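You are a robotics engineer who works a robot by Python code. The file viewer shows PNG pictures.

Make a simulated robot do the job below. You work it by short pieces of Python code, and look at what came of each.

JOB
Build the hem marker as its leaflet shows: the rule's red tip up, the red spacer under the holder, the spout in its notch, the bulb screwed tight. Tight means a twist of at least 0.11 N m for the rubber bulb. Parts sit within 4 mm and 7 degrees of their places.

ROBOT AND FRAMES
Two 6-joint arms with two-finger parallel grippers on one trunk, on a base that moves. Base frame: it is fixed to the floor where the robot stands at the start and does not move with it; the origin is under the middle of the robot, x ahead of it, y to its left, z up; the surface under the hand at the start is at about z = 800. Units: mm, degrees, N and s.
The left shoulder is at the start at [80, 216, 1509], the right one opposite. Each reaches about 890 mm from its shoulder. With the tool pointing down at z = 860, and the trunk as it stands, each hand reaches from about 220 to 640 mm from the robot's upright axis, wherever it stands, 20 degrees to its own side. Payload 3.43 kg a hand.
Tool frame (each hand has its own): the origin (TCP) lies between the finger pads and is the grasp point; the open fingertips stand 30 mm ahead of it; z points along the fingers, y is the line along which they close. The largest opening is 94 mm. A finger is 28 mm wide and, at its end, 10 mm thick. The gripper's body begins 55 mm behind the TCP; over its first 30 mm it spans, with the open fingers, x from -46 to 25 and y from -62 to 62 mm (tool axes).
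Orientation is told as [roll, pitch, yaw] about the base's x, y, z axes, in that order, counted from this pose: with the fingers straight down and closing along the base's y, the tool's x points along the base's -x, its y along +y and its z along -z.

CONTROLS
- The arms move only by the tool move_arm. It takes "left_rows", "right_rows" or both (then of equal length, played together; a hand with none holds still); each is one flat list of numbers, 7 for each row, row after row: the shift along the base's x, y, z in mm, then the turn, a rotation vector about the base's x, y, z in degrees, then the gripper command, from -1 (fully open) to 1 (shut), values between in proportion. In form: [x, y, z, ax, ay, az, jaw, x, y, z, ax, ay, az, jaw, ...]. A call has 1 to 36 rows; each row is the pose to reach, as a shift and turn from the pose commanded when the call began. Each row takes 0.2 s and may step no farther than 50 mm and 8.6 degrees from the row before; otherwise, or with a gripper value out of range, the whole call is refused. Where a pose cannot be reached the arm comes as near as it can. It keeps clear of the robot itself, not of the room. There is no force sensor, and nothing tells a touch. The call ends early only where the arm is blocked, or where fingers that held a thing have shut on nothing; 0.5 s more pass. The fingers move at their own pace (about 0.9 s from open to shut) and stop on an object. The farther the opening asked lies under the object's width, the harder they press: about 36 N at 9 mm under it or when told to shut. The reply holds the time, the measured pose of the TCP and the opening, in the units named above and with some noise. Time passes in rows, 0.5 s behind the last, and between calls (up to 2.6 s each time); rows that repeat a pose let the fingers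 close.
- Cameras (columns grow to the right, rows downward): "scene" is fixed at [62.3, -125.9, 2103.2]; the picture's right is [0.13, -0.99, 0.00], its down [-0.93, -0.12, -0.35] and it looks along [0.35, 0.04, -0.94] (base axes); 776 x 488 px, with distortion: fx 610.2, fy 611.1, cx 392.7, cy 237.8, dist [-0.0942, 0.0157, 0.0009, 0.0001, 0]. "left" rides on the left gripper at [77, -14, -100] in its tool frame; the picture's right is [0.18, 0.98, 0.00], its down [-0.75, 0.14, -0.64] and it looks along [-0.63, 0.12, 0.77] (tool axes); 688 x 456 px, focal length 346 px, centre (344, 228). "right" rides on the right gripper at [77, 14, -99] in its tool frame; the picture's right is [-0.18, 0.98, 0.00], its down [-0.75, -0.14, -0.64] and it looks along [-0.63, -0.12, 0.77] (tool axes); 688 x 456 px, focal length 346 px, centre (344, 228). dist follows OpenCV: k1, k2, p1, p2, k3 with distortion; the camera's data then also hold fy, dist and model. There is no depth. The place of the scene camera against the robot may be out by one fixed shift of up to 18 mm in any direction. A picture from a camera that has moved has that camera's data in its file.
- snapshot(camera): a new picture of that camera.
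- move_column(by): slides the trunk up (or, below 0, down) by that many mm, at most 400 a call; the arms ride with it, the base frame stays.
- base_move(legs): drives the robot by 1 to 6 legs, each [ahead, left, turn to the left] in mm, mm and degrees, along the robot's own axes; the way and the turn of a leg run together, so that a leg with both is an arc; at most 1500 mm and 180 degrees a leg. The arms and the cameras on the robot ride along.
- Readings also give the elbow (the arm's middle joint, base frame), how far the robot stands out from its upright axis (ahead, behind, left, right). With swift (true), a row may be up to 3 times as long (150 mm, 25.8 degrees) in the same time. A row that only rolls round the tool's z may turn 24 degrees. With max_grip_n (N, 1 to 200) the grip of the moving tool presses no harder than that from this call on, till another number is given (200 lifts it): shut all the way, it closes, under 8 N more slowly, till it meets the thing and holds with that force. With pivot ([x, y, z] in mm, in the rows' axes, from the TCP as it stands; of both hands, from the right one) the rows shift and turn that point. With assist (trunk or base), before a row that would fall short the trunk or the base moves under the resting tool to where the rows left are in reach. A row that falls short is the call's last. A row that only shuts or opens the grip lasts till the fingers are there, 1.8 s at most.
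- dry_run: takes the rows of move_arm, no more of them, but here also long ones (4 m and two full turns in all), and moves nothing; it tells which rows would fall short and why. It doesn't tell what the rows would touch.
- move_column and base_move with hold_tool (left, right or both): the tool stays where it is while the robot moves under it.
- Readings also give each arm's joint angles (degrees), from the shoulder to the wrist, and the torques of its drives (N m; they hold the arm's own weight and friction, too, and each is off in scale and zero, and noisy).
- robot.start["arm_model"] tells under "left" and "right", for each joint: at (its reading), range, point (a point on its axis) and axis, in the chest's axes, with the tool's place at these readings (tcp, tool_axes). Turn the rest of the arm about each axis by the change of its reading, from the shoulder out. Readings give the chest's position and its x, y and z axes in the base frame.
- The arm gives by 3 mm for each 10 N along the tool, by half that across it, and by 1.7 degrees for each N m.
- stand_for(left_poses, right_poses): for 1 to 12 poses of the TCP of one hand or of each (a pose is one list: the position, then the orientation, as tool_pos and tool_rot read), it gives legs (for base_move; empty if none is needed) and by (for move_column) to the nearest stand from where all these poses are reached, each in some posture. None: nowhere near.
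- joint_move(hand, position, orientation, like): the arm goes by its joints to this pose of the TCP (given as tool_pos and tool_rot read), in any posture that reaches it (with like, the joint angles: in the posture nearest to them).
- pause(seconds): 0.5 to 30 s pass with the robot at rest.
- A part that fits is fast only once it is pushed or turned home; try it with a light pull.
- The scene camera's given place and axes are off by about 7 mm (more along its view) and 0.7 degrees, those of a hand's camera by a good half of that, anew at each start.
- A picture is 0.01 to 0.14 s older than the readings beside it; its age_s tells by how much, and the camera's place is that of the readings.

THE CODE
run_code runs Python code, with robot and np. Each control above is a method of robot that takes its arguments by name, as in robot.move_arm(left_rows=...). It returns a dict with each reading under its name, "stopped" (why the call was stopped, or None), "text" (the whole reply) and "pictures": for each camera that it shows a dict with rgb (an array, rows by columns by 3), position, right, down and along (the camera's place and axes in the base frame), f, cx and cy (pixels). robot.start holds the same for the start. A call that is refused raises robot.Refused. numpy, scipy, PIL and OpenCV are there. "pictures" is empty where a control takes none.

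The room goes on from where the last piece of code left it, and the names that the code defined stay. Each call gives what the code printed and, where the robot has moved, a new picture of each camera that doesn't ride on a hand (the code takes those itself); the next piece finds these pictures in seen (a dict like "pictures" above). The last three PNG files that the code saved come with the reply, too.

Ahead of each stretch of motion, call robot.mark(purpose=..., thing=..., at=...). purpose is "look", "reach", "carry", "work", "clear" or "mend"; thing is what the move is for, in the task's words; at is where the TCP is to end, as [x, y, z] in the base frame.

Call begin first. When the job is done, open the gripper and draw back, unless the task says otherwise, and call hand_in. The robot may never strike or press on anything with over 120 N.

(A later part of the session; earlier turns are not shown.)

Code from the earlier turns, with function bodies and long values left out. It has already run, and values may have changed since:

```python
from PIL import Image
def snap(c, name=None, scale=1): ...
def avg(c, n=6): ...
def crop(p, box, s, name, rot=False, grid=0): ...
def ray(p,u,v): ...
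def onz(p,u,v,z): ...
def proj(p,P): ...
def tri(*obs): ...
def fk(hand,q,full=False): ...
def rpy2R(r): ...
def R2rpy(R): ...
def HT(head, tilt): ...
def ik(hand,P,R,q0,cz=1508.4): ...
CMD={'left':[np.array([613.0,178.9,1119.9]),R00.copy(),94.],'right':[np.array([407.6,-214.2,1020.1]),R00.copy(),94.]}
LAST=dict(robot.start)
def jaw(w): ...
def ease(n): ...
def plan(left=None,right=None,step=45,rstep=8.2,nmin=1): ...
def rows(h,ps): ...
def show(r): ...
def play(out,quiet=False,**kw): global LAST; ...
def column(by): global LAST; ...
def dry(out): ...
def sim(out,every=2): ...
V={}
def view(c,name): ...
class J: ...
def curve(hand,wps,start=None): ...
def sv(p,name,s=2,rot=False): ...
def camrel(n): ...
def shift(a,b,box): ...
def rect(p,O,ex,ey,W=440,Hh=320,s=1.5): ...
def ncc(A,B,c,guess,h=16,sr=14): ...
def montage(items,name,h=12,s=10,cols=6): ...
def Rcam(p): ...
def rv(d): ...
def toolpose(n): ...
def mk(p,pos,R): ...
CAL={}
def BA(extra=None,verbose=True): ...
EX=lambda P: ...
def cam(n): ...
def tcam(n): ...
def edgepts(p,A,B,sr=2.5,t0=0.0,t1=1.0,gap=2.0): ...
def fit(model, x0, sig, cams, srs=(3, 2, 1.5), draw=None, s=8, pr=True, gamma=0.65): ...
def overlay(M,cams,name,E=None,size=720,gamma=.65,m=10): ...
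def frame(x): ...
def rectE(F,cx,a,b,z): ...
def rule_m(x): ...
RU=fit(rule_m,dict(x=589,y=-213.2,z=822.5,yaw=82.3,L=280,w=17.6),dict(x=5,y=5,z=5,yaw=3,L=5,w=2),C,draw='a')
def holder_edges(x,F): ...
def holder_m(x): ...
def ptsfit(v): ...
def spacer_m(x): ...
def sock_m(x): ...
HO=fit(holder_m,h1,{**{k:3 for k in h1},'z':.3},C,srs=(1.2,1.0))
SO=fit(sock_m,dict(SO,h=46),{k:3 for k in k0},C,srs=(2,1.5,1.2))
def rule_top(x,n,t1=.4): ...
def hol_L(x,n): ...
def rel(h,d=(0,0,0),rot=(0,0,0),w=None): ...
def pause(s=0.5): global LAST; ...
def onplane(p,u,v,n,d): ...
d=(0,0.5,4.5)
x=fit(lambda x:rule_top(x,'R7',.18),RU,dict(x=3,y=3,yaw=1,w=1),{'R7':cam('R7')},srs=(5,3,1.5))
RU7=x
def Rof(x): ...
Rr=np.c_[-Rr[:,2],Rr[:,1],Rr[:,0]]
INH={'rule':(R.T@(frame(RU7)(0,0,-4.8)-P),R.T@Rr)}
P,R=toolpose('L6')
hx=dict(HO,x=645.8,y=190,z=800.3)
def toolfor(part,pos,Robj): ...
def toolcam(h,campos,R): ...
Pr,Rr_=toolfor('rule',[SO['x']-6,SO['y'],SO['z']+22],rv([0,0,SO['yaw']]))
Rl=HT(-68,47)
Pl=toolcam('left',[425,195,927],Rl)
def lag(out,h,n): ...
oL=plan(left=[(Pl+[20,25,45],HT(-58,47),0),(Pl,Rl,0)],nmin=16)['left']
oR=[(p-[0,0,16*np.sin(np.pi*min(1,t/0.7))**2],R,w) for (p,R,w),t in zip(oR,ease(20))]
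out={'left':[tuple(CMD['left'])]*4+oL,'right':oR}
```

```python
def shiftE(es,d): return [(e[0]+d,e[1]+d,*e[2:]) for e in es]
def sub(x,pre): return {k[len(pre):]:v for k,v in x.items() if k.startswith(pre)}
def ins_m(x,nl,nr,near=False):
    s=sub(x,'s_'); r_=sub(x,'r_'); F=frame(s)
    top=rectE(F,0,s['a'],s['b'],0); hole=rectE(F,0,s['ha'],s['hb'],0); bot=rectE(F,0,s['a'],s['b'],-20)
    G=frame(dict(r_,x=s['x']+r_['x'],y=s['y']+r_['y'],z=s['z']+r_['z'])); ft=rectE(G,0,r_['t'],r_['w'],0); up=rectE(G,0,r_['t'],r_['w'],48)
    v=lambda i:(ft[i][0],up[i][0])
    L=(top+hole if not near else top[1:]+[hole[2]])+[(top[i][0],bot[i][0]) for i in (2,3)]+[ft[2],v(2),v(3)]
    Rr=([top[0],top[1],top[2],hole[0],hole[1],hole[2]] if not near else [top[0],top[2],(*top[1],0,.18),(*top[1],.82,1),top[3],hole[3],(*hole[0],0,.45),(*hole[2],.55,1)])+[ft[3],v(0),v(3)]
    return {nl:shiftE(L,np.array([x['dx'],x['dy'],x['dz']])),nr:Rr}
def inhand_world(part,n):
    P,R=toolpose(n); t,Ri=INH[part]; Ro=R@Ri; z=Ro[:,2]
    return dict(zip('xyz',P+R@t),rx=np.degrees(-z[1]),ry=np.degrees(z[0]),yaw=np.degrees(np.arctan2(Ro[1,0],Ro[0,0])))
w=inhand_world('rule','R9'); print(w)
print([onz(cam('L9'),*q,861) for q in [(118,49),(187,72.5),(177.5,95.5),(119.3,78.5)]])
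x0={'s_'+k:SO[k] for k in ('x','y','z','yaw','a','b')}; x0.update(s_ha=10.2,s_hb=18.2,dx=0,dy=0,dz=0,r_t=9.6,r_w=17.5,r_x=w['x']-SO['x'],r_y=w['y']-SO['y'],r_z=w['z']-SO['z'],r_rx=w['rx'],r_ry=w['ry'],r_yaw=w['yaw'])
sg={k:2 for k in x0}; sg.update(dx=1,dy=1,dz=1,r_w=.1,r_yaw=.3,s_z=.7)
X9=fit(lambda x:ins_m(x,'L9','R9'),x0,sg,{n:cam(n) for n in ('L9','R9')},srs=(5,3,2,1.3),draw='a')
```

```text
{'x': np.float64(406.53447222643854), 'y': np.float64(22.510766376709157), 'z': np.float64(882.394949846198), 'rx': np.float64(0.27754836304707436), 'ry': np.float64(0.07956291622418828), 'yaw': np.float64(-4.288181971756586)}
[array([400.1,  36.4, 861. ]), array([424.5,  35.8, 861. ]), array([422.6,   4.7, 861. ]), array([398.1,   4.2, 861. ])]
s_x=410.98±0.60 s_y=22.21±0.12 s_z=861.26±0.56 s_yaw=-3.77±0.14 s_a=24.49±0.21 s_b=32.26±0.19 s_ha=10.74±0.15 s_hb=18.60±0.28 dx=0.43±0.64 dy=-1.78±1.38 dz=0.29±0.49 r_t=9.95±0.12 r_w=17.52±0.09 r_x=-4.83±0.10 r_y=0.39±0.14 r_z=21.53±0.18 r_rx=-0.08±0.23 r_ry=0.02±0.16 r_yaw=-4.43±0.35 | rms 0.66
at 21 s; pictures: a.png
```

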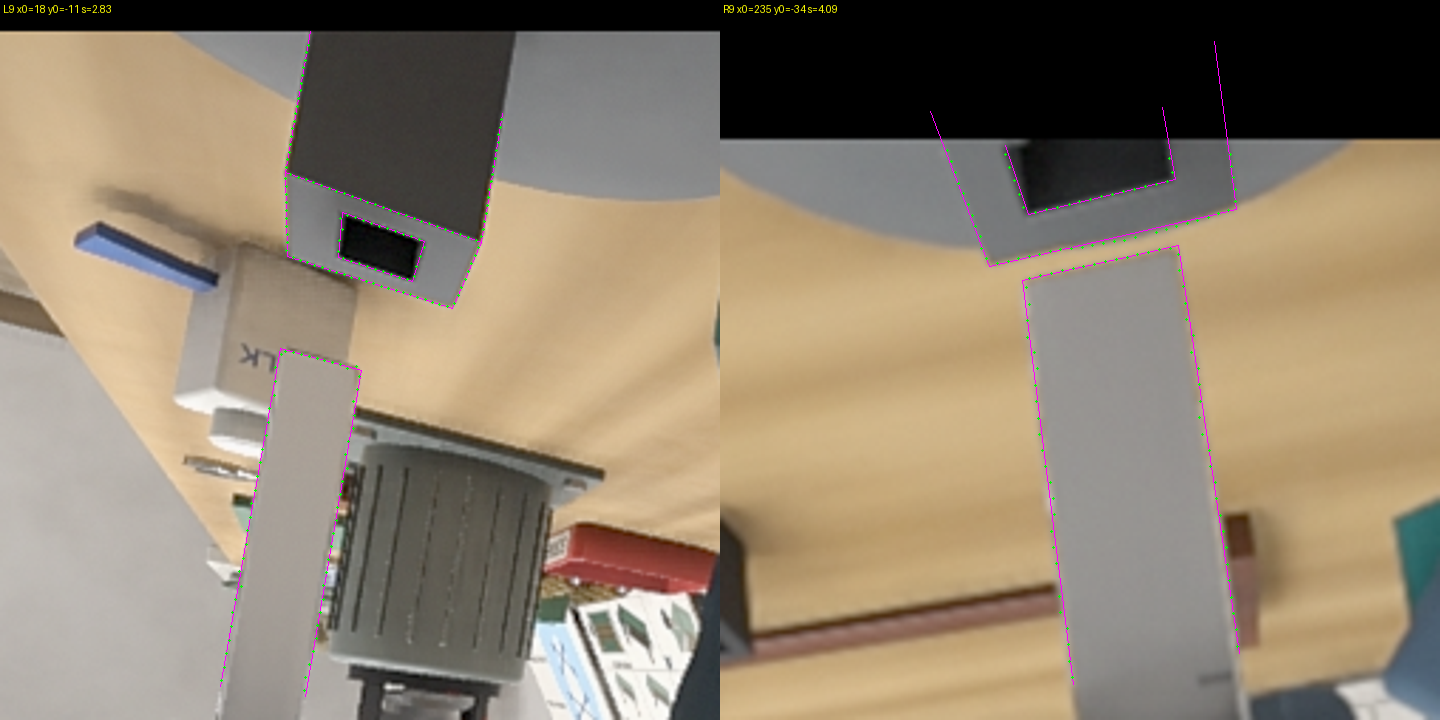

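```python
def go(h,d=(0,0,0),rot=(0,0,0),n=4,part=None,w=None,**kw):
    P,R,W=rel(h,d,rot,w)
    if part: P=P+(CMD[h][1]-R)@INH[part][0]
    return play(plan(**{h:[(P,R,W)]},nmin=n),**kw)
robot.mark(purpose='carry',thing='rule',at=[392,22,951])
r=go('right',(4.8,-0.4,-18.5),(0,0,0.55),n=5,part='rule')
def meas_ins(i,Xp,guess,near=True,srs=(4,2,1.3)):
    nl,nr=f'L{i}',f'R{i}'; view('left',nl); view('right',nr)
    x0=dict(Xp,r_x=guess[0],r_y=guess[1],r_z=guess[2]); sg={k:2 for k in ('s_x','s_y','s_z','r_x','r_y','r_z','r_rx','r_ry','s_yaw')}; sg.update(dx=1,dy=1,dz=1,s_z=.7,r_yaw=.5)
    return fit(lambda x:ins_m(x,nl,nr,near),x0,sg,{n:cam(n) for n in (nl,nr)},srs=srs,draw='a')
X10=meas_ins(10,dict(X9,r_yaw=-3.85),(0,0,3)); print(inhand_world('rule','R10'))
```

```text
t 22.0 stopped None chest [1.4, -0.6, 1429.9]
left [480.3  80.5 917.1] [0.1, -46.9, -67.7] w 21.1 err [-3.5  0.  -0.9] [ 0.1 -0.   0.4] 
    q [0.4, -2.0, 0.0, 97.2, 43.8, -78.0, -71.0] tq [-0.23, 9.92, -0.65, 8.11, 1.03, 0.27, 0.15]
right [394.2  23.4 952. ] [0.3, -40.1, -4.2] w 17.0 err [3.6 2.  0.5] [ 0.   0.1 -0.1] 
    q [-53.7, -7.5, 0.0, 112.2, -33.2, -81.8, 55.8] tq [-0.43, 8.11, -0.3, 7.45, -0.68, 0.49, -0.11]
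s_x=412.15±0.31 s_y=21.42±0.07 s_z=861.36±0.27 s_yaw=-3.67±0.15 dx=-0.51±0.31 dy=-1.12±0.34 dz=0.29±0.29 r_x=-1.55±0.32 r_y=0.29±0.16 r_z=3.20±0.14 r_rx=0.14±0.24 r_ry=0.65±0.20 r_yaw=-16.47±1.87 | rms 1.76
{'x': np.float64(412.99126913351853), 'y': np.float64(22.176427100209064), 'z': np.float64(865.1477194100438), 'rx': np.float64(0.12756288931423676), 'ry': np.float64(0.06610822484090698), 'yaw': np.float64(-3.911384339958295)}
at 22 s; pictures: scene, a.png
```

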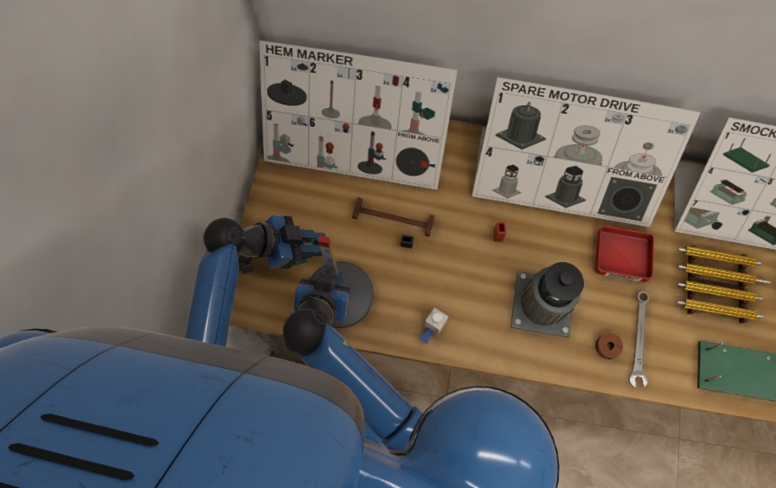

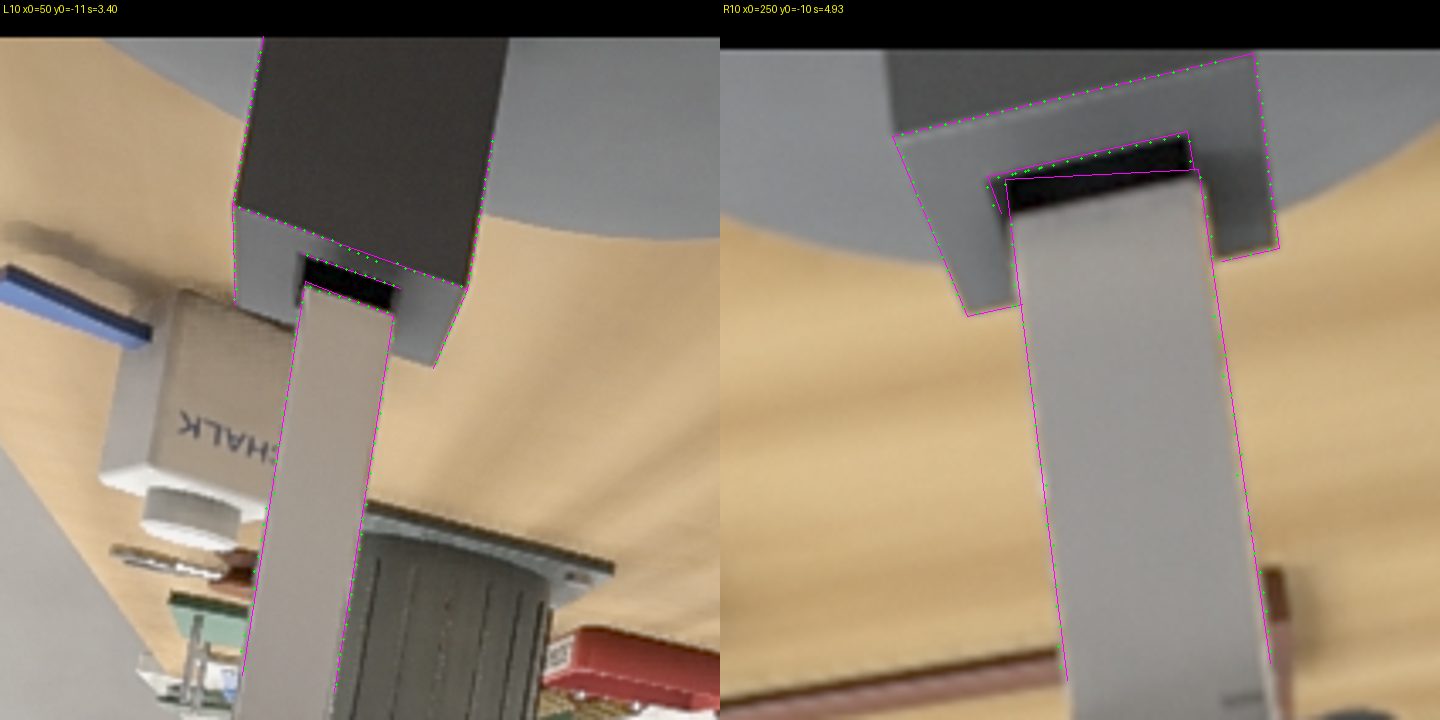

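```python
def meas_ins(i,Xp,guess,near=True,srs=(2.5,1.5,1.2)):
    nl,nr=f'L{i}',f'R{i}'; view('left',nl); view('right',nr); w=inhand_world('rule',nr)
    x0=dict(Xp,r_x=guess[0],r_y=guess[1],r_z=guess[2],s_x=w['x']-.3-guess[0],s_y=w['y']-guess[1],s_z=w['z']+.3-guess[2],r_yaw=w['yaw'])
    for k in 'xyz': x0['d'+k]=X9['s_'+k]+X9['d'+k]-x0['s_'+k]
    sg={k:2 for k in ('s_x','s_y','s_z','r_x','r_y','r_z','r_rx','r_ry','s_yaw')}; sg.update(dx=1,dy=1,dz=1,s_z=.7,r_yaw=.3,r_w=.3,r_t=.3)
    return fit(lambda x:ins_m(x,nl,nr,near),x0,sg,{n:cam(n) for n in (nl,nr)},srs=srs,draw='a')
X10=meas_ins(10,X9,(0.7,0.2,3.5))
```

```text
s_x=412.09±0.34 s_y=21.42±0.07 s_z=861.48±0.30 s_yaw=-3.76±0.16 dx=-0.50±0.34 dy=-1.33±0.33 dz=0.04±0.32 r_t=9.91±0.08 r_w=17.66±0.12 r_x=0.57±0.09 r_y=0.87±0.13 r_z=3.82±0.07 r_rx=-0.21±0.23 r_ry=0.25±0.16 r_yaw=-3.83±0.30 | rms 0.59
at 22 s; pictures: a.png
```

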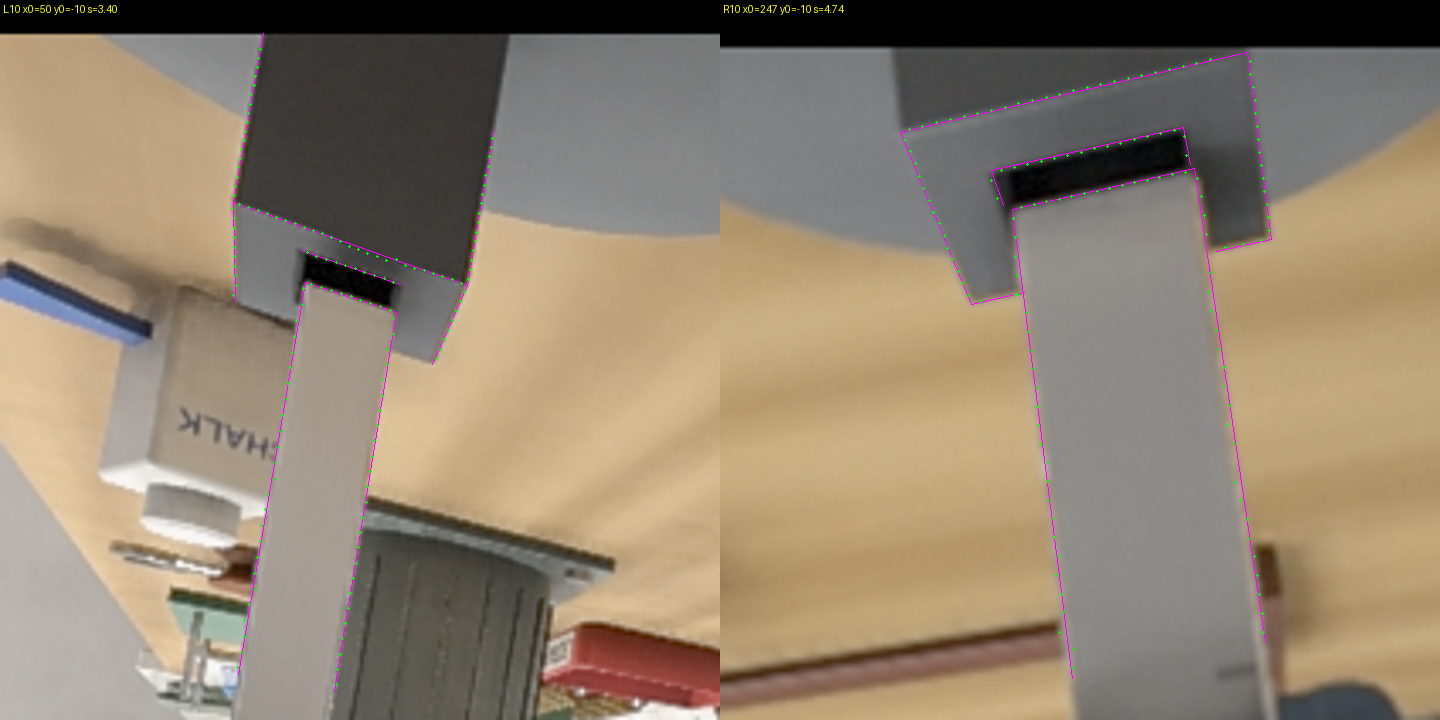

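```python
r=go('right',(-0.6,-0.9,-2.5),n=3)
X11=meas_ins(11,X10,(0.2,0.3,1.5))
```

```text
t 23.0 stopped None chest [1.4, -0.7, 1429.9]
left [480.3  80.4 917.1] [0.1, -46.9, -67.7] w 21.1 err [-3.5 -0.1 -0.9] [ 0.1 -0.   0.4] 
    q [0.4, -2.0, 0.0, 97.2, 43.8, -78.0, -71.0] tq [-0.33, 9.94, -0.27, 8.07, 1.05, 0.27, 0.13]
right [392.   21.2 949.2] [0.4, -40.2, -4.1] w 17.0 err [2.  0.7 0.2] [ 0.1 -0.   0. ] 
    q [-53.7, -8.0, 0.0, 112.1, -33.2, -81.3, 56.1] tq [0.39, 8.17, 0.0, 7.04, -0.65, 0.59, -0.12]
s_x=412.41±0.53 s_y=20.06±0.16 s_z=860.99±0.45 s_yaw=-3.71±0.16 dx=-0.84±0.53 dy=0.03±0.35 dz=0.52±0.46 r_t=9.85±0.08 r_w=17.79±0.13 r_x=-0.71±0.09 r_y=0.46±0.17 r_z=1.31±0.08 r_rx=-0.24±0.24 r_ry=0.20±0.15 r_yaw=-3.84±0.30 | rms 0.54
at 23 s; pictures: scene, a.png
```

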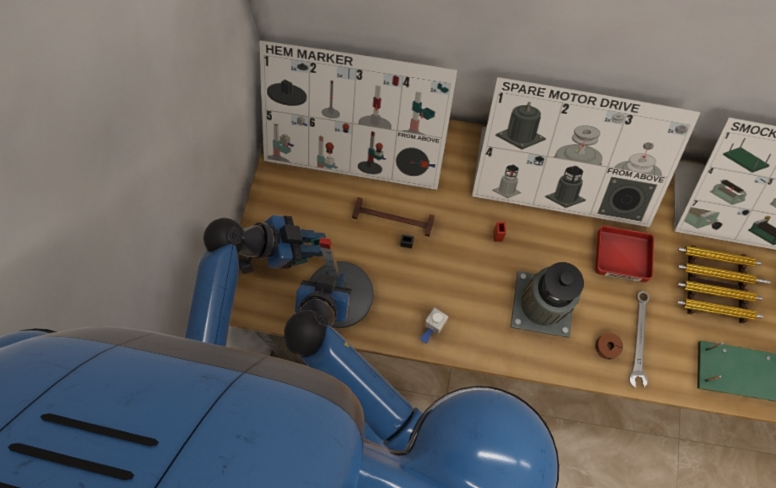

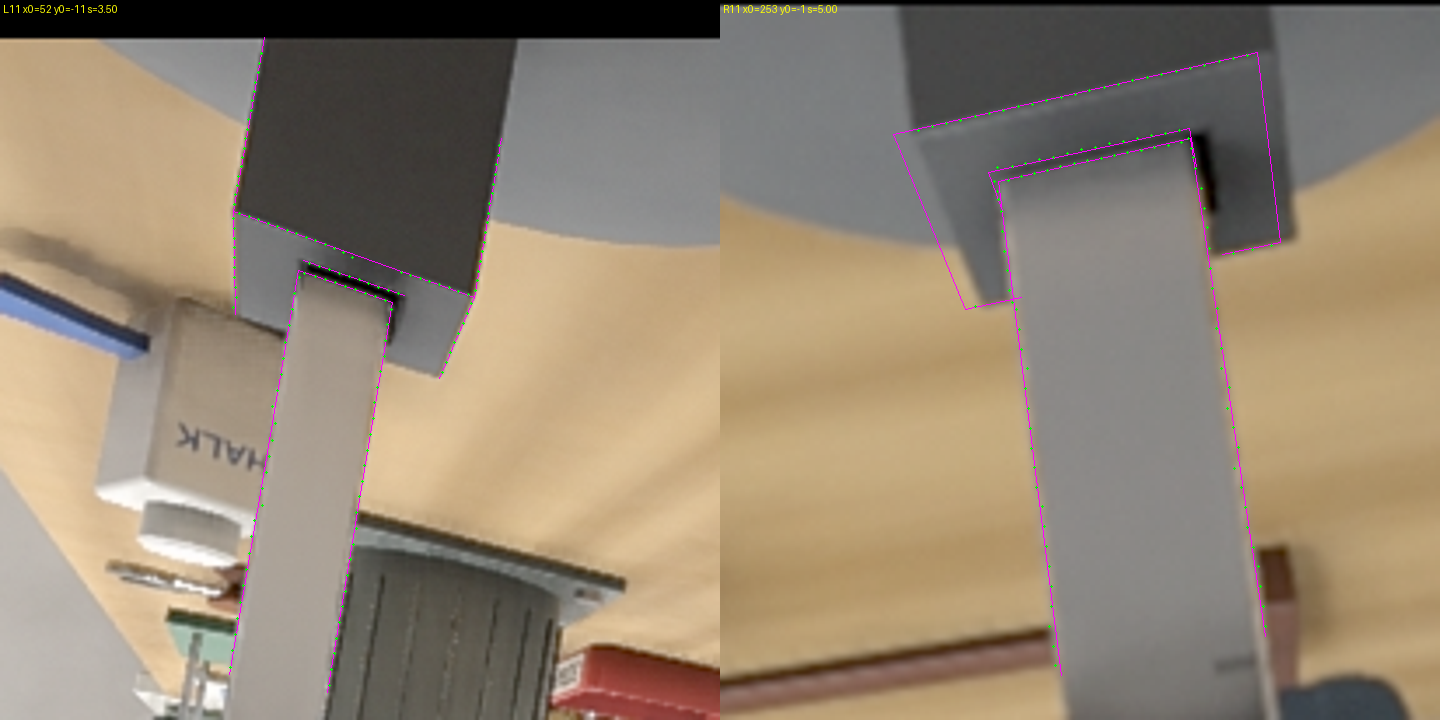

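```python
X11=meas_ins(11,X10,(-0.8,-1.1,1.3))
for n in ('R9','R10','R11'): print(n,V[n]['cmd'][0],V[n]['read'][0],V[n]['fk'][0],V[n]['position'],{k:round(float(v),2) for k,v in inhand_world('rule',n).items()})
```

```text
s_x=412.02±0.32 s_y=21.80±0.06 s_z=861.48±0.27 s_yaw=-3.76±0.15 dx=-0.46±0.32 dy=-1.62±0.33 dz=0.02±0.30 r_t=9.87±0.08 r_w=17.83±0.12 r_x=-0.50±0.12 r_y=-1.14±0.13 r_z=0.84±0.08 r_rx=-0.27±0.24 r_ry=0.03±0.16 r_yaw=-2.67±0.70 | rms 0.6
R9 [385.8  22.  970. ] [387.4  22.5 969.8] [388.   22.1 971. ] [265.7  47.4 995.1] {'x': 406.53, 'y': 22.51, 'z': 882.39, 'rx': 0.28, 'ry': 0.08, 'yaw': -4.29}
R10 [390.6  21.4 951.5] [394.2  23.4 952. ] [394.1  22.1 954. ] [271.6  45.3 978.3] {'x': 412.99, 'y': 22.18, 'z': 865.15, 'rx': 0.13, 'ry': 0.07, 'yaw': -3.91}
R11 [390.   20.5 949. ] [392.   21.2 949.2] [392.3  19.9 950.7] [270.5  44.  974.7] {'x': 411.52, 'y': 20.57, 'z': 862.07, 'rx': 0.1, 'ry': -0.02, 'yaw': -3.77}
at 23 s; pictures: a.png
```

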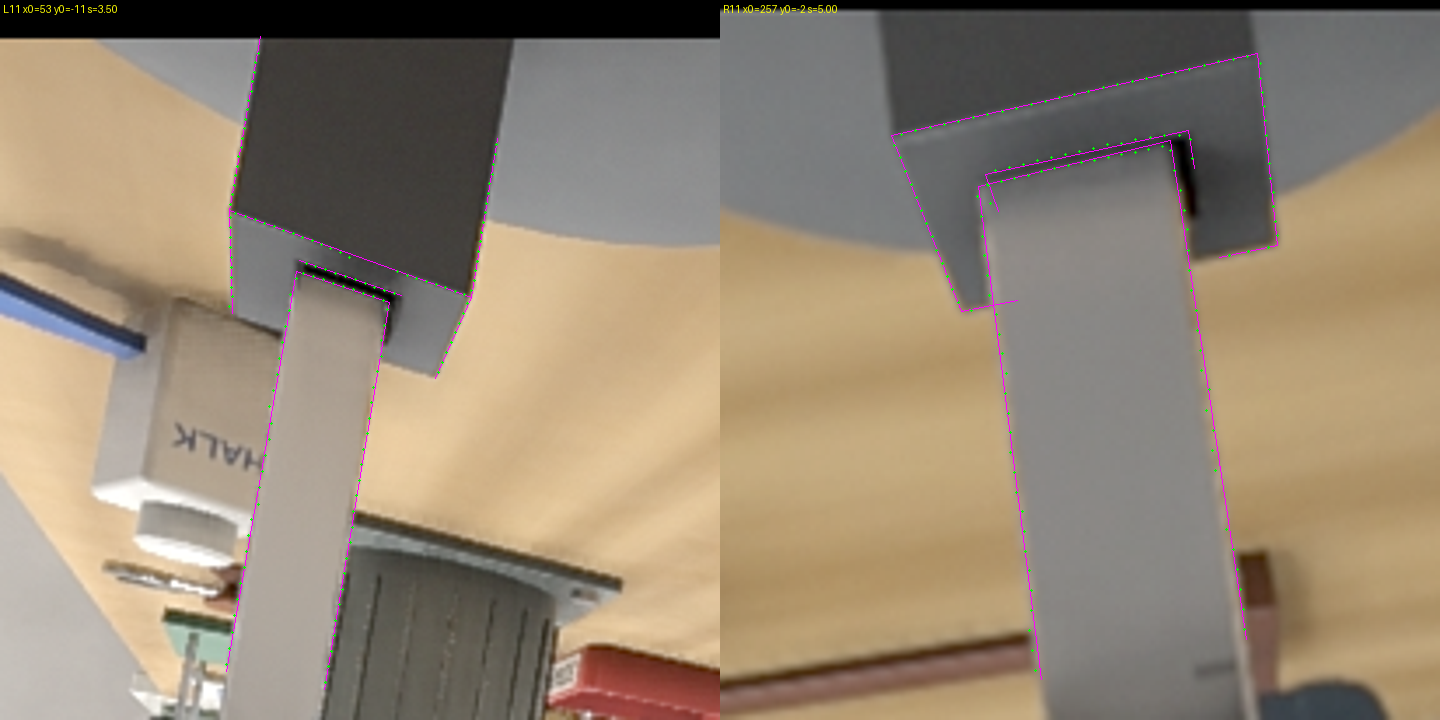

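```python
robot.mark(purpose='work',thing='rule into the base',at=[392,22,944])
r=play({'right':[rel('right',d) for d in [(0.3,0.6,0),(0.3,0.65,-0.7),(0.3,0.65,-1.5),(0.3,0.65,-2.5),(0.3,0.65,-3.5)]]})
view('left','L12'); view('right','R12')
def duo(nl,nr,bl,br,name='a',s=5,gamma=.7):
    ims=[]
    for n,b in ((nl,bl),(nr,br)):
        im=Image.fromarray((255*(V[n]['rgb']/255.)**gamma).astype(np.uint8)).crop(b); ims.append(im.resize((int(im.width*s),int(im.height*s)),Image.BICUBIC).rotate(180))
    m=Image.new('RGB',(ims[0].width+ims[1].width,max(i.height for i in ims))); m.paste(ims[0],(0,0)); m.paste(ims[1],(ims[0].width,0)); m.save(name+'.png')
duo('L12','R12',(90,20,220,150),(260,0,400,130)); print(inhand_world('rule','R12'))
```

```text
t 24.5 stopped None chest [1.5, -0.8, 1429.9]
left [480.3  80.3 917.1] [0.1, -46.9, -67.7] w 21.1 err [-3.5 -0.2 -0.9] [ 0.1 -0.   0.4] 
    q [0.4, -2.0, 0.0, 97.2, 43.8, -78.0, -71.0] tq [-0.3, 9.8, -0.59, 8.17, 1.02, 0.25, 0.18]
right [392.5  22.5 946.4] [0.4, -40.2, -4.1] w 17.0 err [2.2 1.3 0.9] [ 0.1 -0.   0. ] 
    q [-53.7, -7.7, 0.0, 111.2, -33.3, -80.8, 56.4] tq [0.54, 8.05, -0.19, 7.2, -0.66, 0.53, -0.09]
{'x': np.float64(411.98122332847555), 'y': np.float64(22.08837119614089), 'z': np.float64(859.1085139773664), 'rx': np.float64(0.08851916417111595), 'ry': np.float64(-0.007052988518098268), 'yaw': np.float64(-3.854225051056395)}
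at 24 s; pictures: scene, a.png
```

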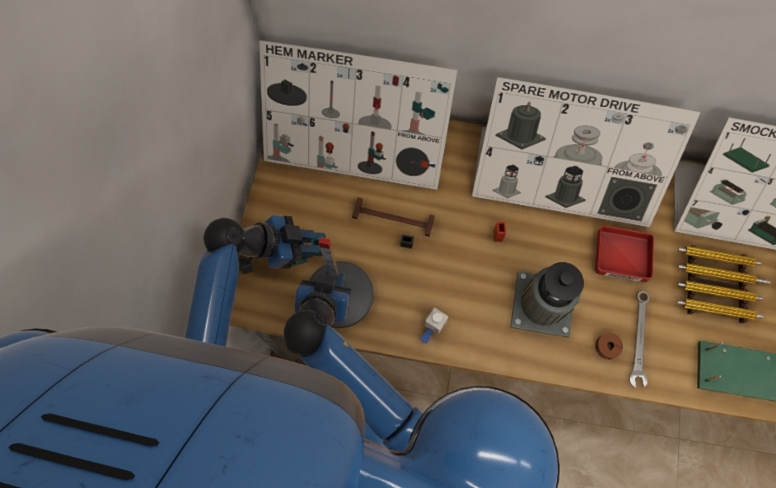

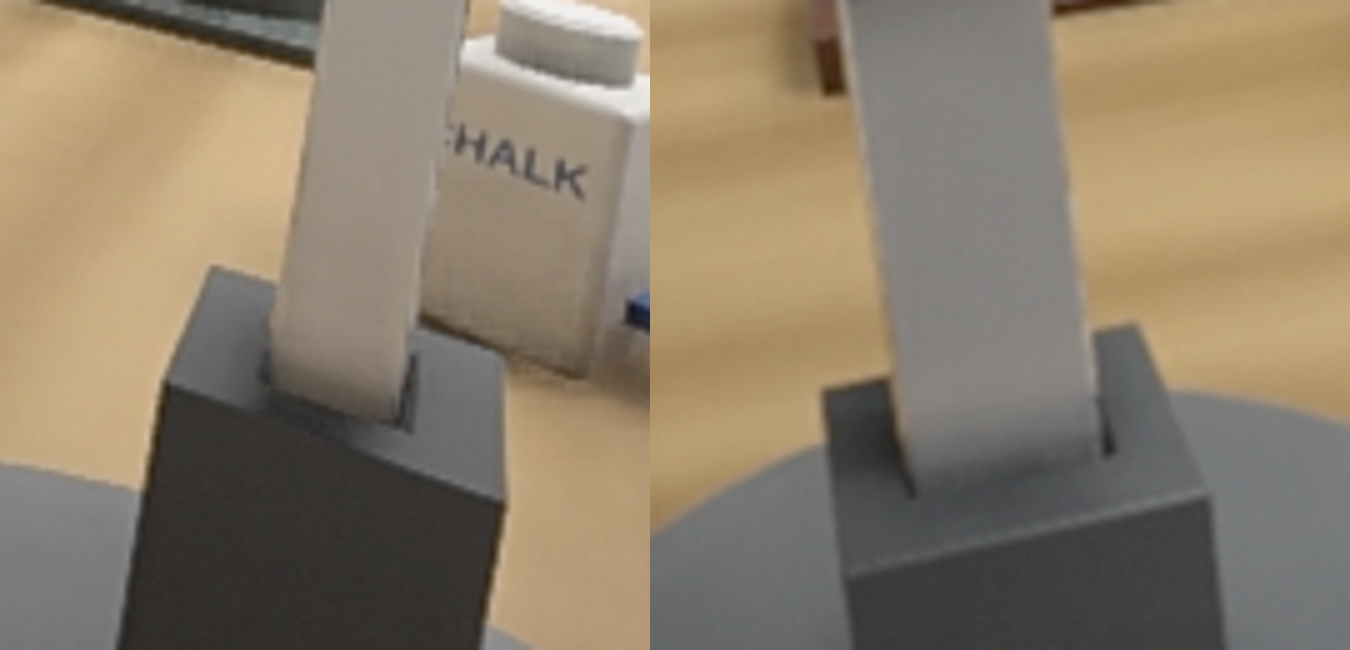

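```python
def force(h,r,r0):
    # force on the tool (base axes) from the change of the first three drives' torques
    q=np.array(r[h+'_joint angles'],float); Jm=[]
    for i in (0,1,3,4,5):
        d=np.zeros(7); d[i]=.01; Jm.append((fk(h,q+d)[0]-fk(h,q-d)[0])/np.radians(.02)/1000)
    dt=(np.array(r[h+'_joint torques'])-r0[h+'_joint torques'])[[0,1,3,4,5]]; W=1/np.array([.5,.5,.35,.08,.08])
    return -np.linalg.lstsq(np.array(Jm)*W[:,None],dt*W,rcond=None)[0]
r_free=LAST
robot.mark(purpose='work',thing='rule into the base',at=[392,22,902])
r=go('right',(0,0,-38),n=9)
view('left','L13'); view('right','R13'); print(force('right',r,r_free),inhand_world('rule','R13'))
duo('L13','R13',(40,0,260,200),(240,30,440,230),s=3.5)
```

```text
t 26.6 stopped None chest [1.1, -0.7, 1429.9]
left [480.1  80.5 917.2] [0.2, -46.9, -67.7] w 21.1 err [-3.7  0.  -0.8] [ 0.1 -0.1  0.4] 
    q [0.4, -2.0, 0.0, 97.2, 43.8, -78.0, -71.0] tq [-0.2, 9.94, -0.32, 8.21, 0.99, 0.28, 0.12]
right [393.2  22.5 909.3] [0.4, -39.9, -4.1] w 17.0 err [2.9 1.3 1.8] [0.1 0.3 0. ] 
    q [-53.6, -8.1, 0.0, 105.0, -34.0, -75.2, 60.1] tq [0.53, 8.34, -0.19, 7.36, -0.89, 0.57, -0.07]
[-0.8  0.4 -0.6] {'x': np.float64(411.94013802224197), 'y': np.float64(21.85945239439372), 'z': np.float64(822.0148912928605), 'rx': np.float64(0.16931050477992682), 'ry': np.float64(0.19093496556342565), 'yaw': np.float64(-3.832666838430343)}
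at 27 s; pictures: scene, a.png
```

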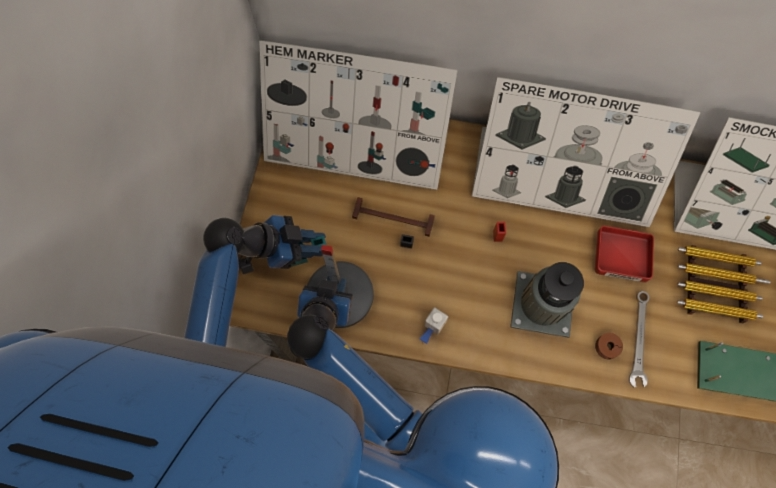

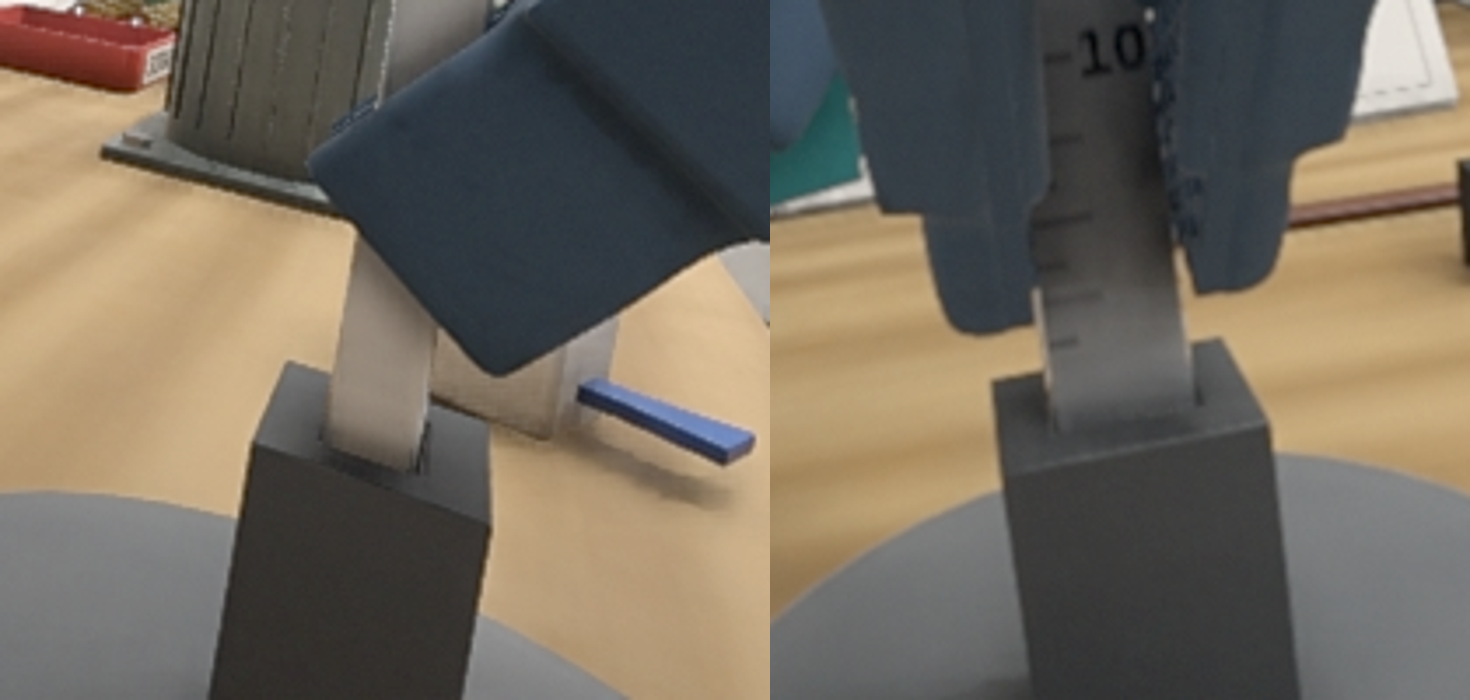

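```python
r_free=LAST
r=go('right',(0,0,-11),n=5)
view('left','L14'); view('right','R14'); print(force('right',r,r_free),inhand_world('rule','R14'))
duo('L14','R14',(40,0,260,200),(240,30,440,230),s=3.5)
```

```text
t 27.8 stopped None chest [-0.0, -0.2, 1429.1]
left [480.6  79.1 917.1] [0.2, -46.7, -67.9] w 21.1 err [-3.2 -1.4 -0.9] [ 0.3 -0.   0.2] 
    q [0.4, -2.0, 0.0, 97.1, 43.8, -77.9, -71.0] tq [-0.57, 9.62, -0.53, 7.81, 1.01, 0.31, 0.15]
right [392.2  22.8 901.8] [0.0, -40.6, -4.0] w 17.0 err [1.9 1.6 5.3] [-0.2 -0.4 -0.1] 
    q [-54.1, -7.9, 0.0, 103.1, -34.9, -74.2, 61.5] tq [-1.56, 5.09, -0.13, 2.97, 1.13, 0.42, 0.16]
[ 1.8 -4.4 12.1] {'x': np.float64(411.96124013437463), 'y': np.float64(22.101588398560192), 'z': np.float64(814.5349780824271), 'rx': np.float64(-0.14423798828492687), 'ry': np.float64(-0.3811937057490793), 'yaw': np.float64(-3.947920114094889)}
at 28 s; pictures: scene, a.png
```

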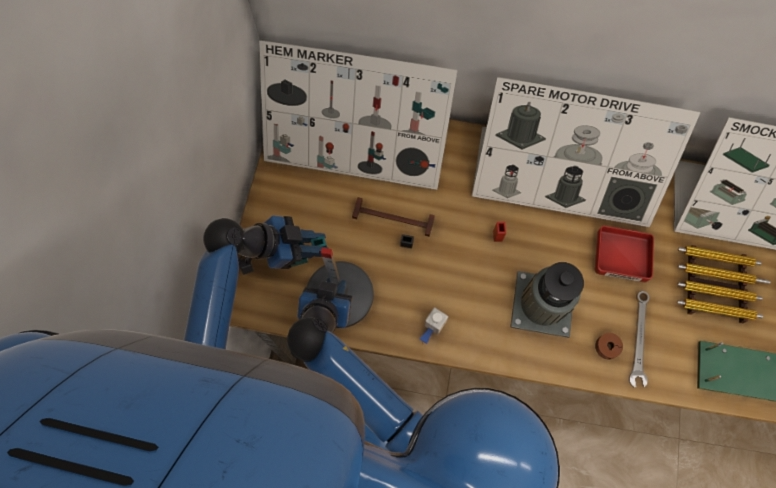

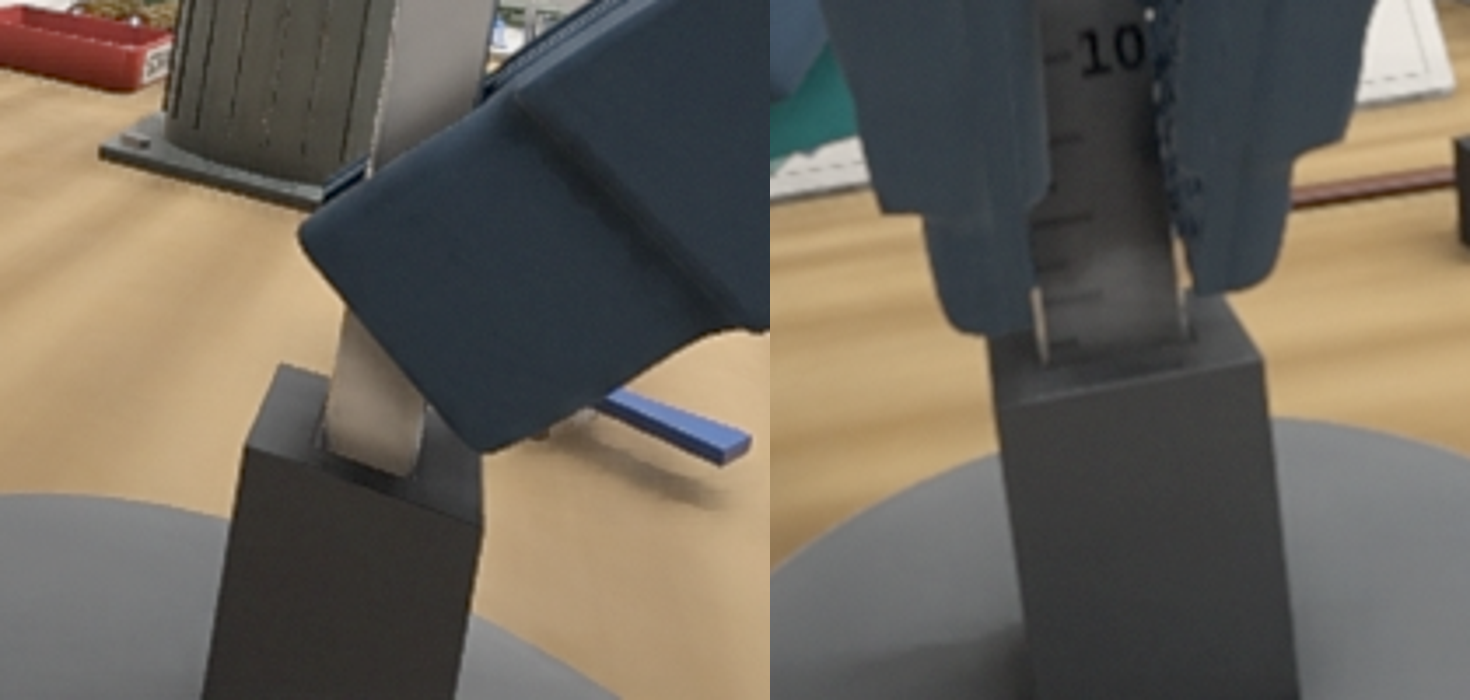

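```python
r=go('right',(0,0,-3.5),n=2)
view('left','L15'); view('right','R15'); print(force('right',r,r_free),inhand_world('rule','R15'))
r=go('right',(0,0,9.5),n=4)
view('left','L16'); view('right','R16'); print(force('right',r,r_free),inhand_world('rule','R16'))
duo('L15','R15',(40,0,260,200),(240,30,440,230),s=3.5)
duo('L16','R16',(40,0,260,200),(240,30,440,230),s=3.5,name='b')
```

```text
t 28.5 stopped None chest [-0.5, -0.4, 1429.1]
left [480.3  79.  917. ] [0.2, -46.7, -67.9] w 21.1 err [-3.5 -1.5 -1. ] [ 0.3 -0.   0.2] 
    q [0.4, -2.0, 0.0, 97.1, 43.8, -77.9, -71.1] tq [-0.33, 9.96, -0.33, 7.91, 1.02, 0.25, 0.16]
right [392.1  22.8 901.7] [0.2, -40.6, -4.1] w 17.0 err [1.8 1.6 8.7] [-0.1 -0.4 -0.1] 
    q [-54.2, -7.9, 0.0, 103.0, -35.1, -74.0, 61.7] tq [-2.06, 0.95, -0.31, -0.05, 2.39, 0.19, 0.18]
[ 2.3 -6.2 21.2] {'x': np.float64(411.6732518436547), 'y': np.float64(21.931902871244837), 'z': np.float64(814.5822703214519), 'rx': np.float64(-0.08619100441613278), 'ry': np.float64(-0.529828583953877), 'yaw': np.float64(-3.9271843293145516)}
t 29.6 stopped None chest [0.2, 0.3, 1429.2]
left [481.8  79.9 917.5] [-0.1, -46.8, -67.9] w 21.1 err [-2.  -0.6 -0.5] [0.2 0.1 0. ] 
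    q [0.4, -2.0, 0.0, 97.2, 43.8, -78.0, -71.0] tq [-0.27, 10.16, -0.13, 8.1, 1.03, 0.3, 0.16]
right [391.8  22.5 903. ] [0.4, -40.3, -4.1] w 17.0 err [1.5 1.3 0.5] [ 0.1 -0.1  0. ] 
    q [-53.8, -8.2, 0.0, 103.9, -34.4, -74.3, 61.0] tq [-0.83, 6.72, -0.36, 7.04, -0.74, 0.51, 0.0]
[ 1.5 -0.1  0.2] {'x': np.float64(411.02591781111585), 'y': np.float64(21.879383681803873), 'z': np.float64(816.3018057641331), 'rx': np.float64(0.13953970508704763), 'ry': np.float64(-0.0811281628536697), 'yaw': np.float64(-3.7813414630081223)}
at 30 s; pictures: scene, a.png, b.png
```

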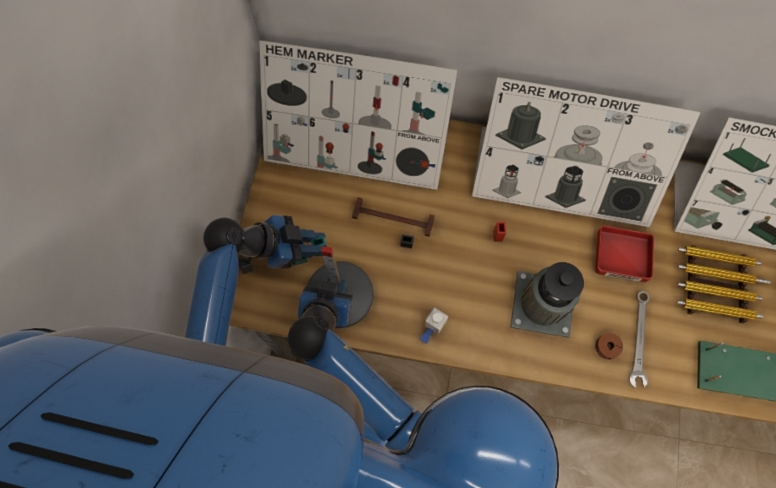

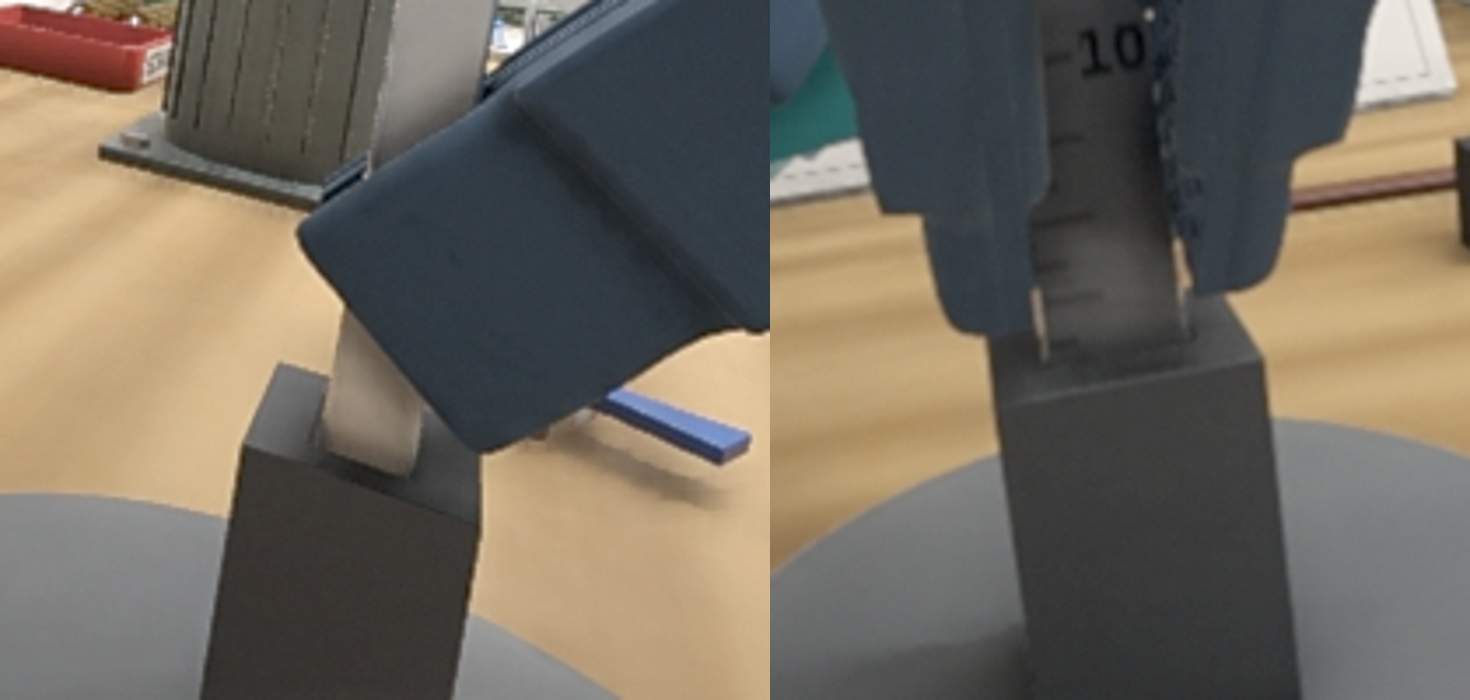

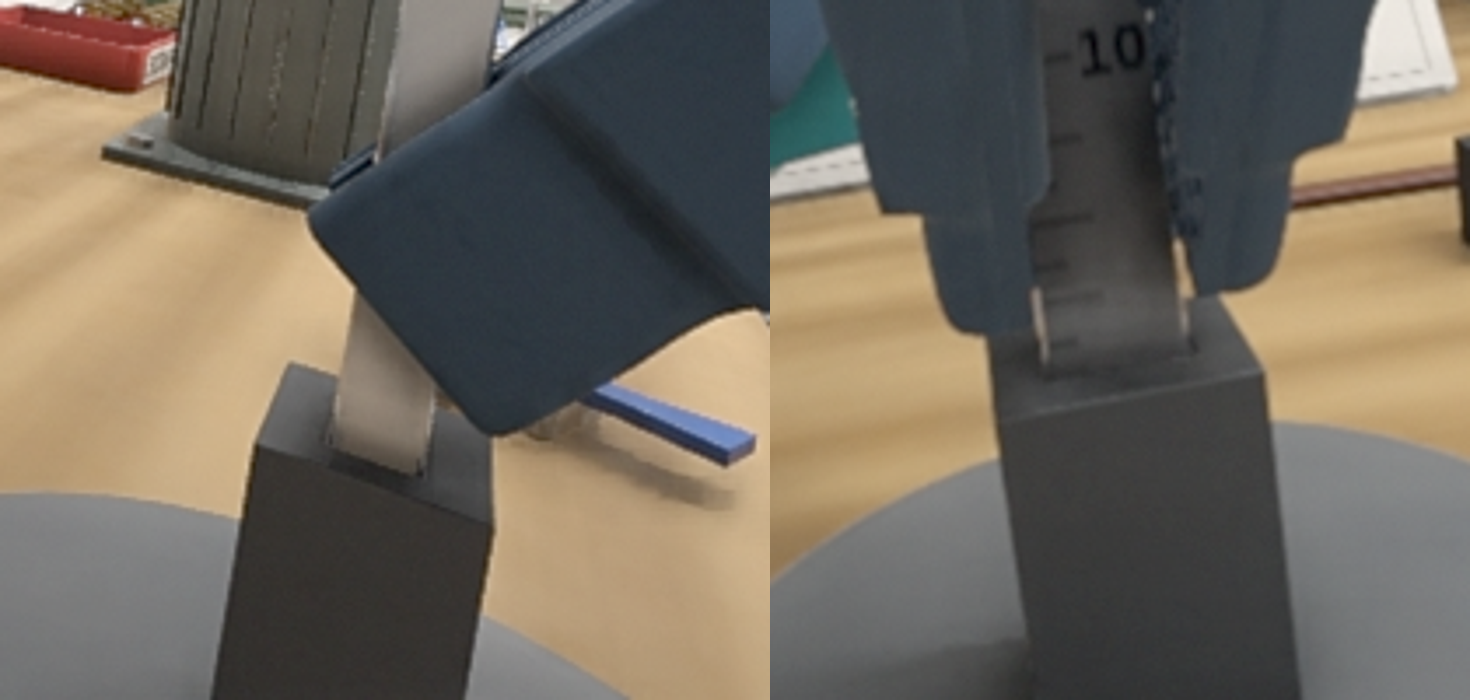

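```python
seat_cmd=[np.copy(v) for v in CMD['right']]
r=go('right',(0.6,-1.5,-14.5),n=5)
view('left','L17'); view('right','R17'); print(force('right',r,r_free),inhand_world('rule','R17'))
if not r['stopped']:
    r=go('right',(-0.3,1.5,15),n=4)
    view('left','L18'); view('right','R18'); print(force('right',r,r_free),inhand_world('rule','R18'))
    duo('L18','R18',(40,0,260,200),(240,30,440,230),s=3.5,name='b')
duo('L17','R17',(40,0,260,200),(240,30,440,230),s=3.5)
```

```text
t 30.8 stopped None chest [-3.9, -0.4, 1428.2]
left [479.2  80.3 917.1] [0.2, -46.8, -68.0] w 21.1 err [-4.6 -0.2 -0.9] [ 0.2 -0.1  0.1] 
    q [0.4, -2.0, 0.0, 97.0, 43.8, -77.9, -71.1] tq [-0.28, 9.91, -0.66, 8.04, 1.03, 0.29, 0.19]
right [391.3  22.6 900.9] [0.4, -41.3, -4.1] w 17.0 err [ 0.4  2.9 12.9] [ 0.  -1.1  0. ] 
    q [-54.1, -8.1, 0.0, 102.8, -35.4, -73.2, 62.0] tq [-0.49, -1.69, -0.09, -2.74, 2.93, -0.37, 0.08]
[ 0.5 -4.9 28.6] {'x': np.float64(412.6438310321009), 'y': np.float64(21.953842376883735), 'z': np.float64(813.9920200449947), 'rx': np.float64(0.03169359474932194), 'ry': np.float64(-1.1159664215090745), 'yaw': np.float64(-3.880283176082051)}
t 31.8 stopped None chest [0.1, 0.3, 1428.8]
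left [482.3  79.6 916.7] [-0.1, -46.7, -67.8] w 21.1 err [-1.5 -0.9 -1.3] [0.3 0.2 0.1] 
    q [0.4, -2.0, 0.0, 97.3, 43.7, -78.1, -70.9] tq [-0.4, 9.97, -0.53, 8.37, 1.03, 0.17, 0.18]
right [393.2  22.5 901.9] [0.5, -40.0, -3.9] w 17.0 err [ 2.6  1.3 -1.1] [0.2 0.2 0.3] 
    q [-53.7, -8.0, 0.0, 103.7, -34.2, -74.3, 60.8] tq [0.55, 8.19, -0.17, 8.25, -0.92, 0.75, -0.11]
[ 0.6 -0.5 -1.6] {'x': np.float64(412.32921012765974), 'y': np.float64(21.61002977400137), 'z': np.float64(814.4139493929134), 'rx': np.float64(0.12636643990197582), 'ry': np.float64(0.12663904743468013), 'yaw': np.float64(-3.707364519378141)}
at 32 s; pictures: scene, b.png, a.png
```

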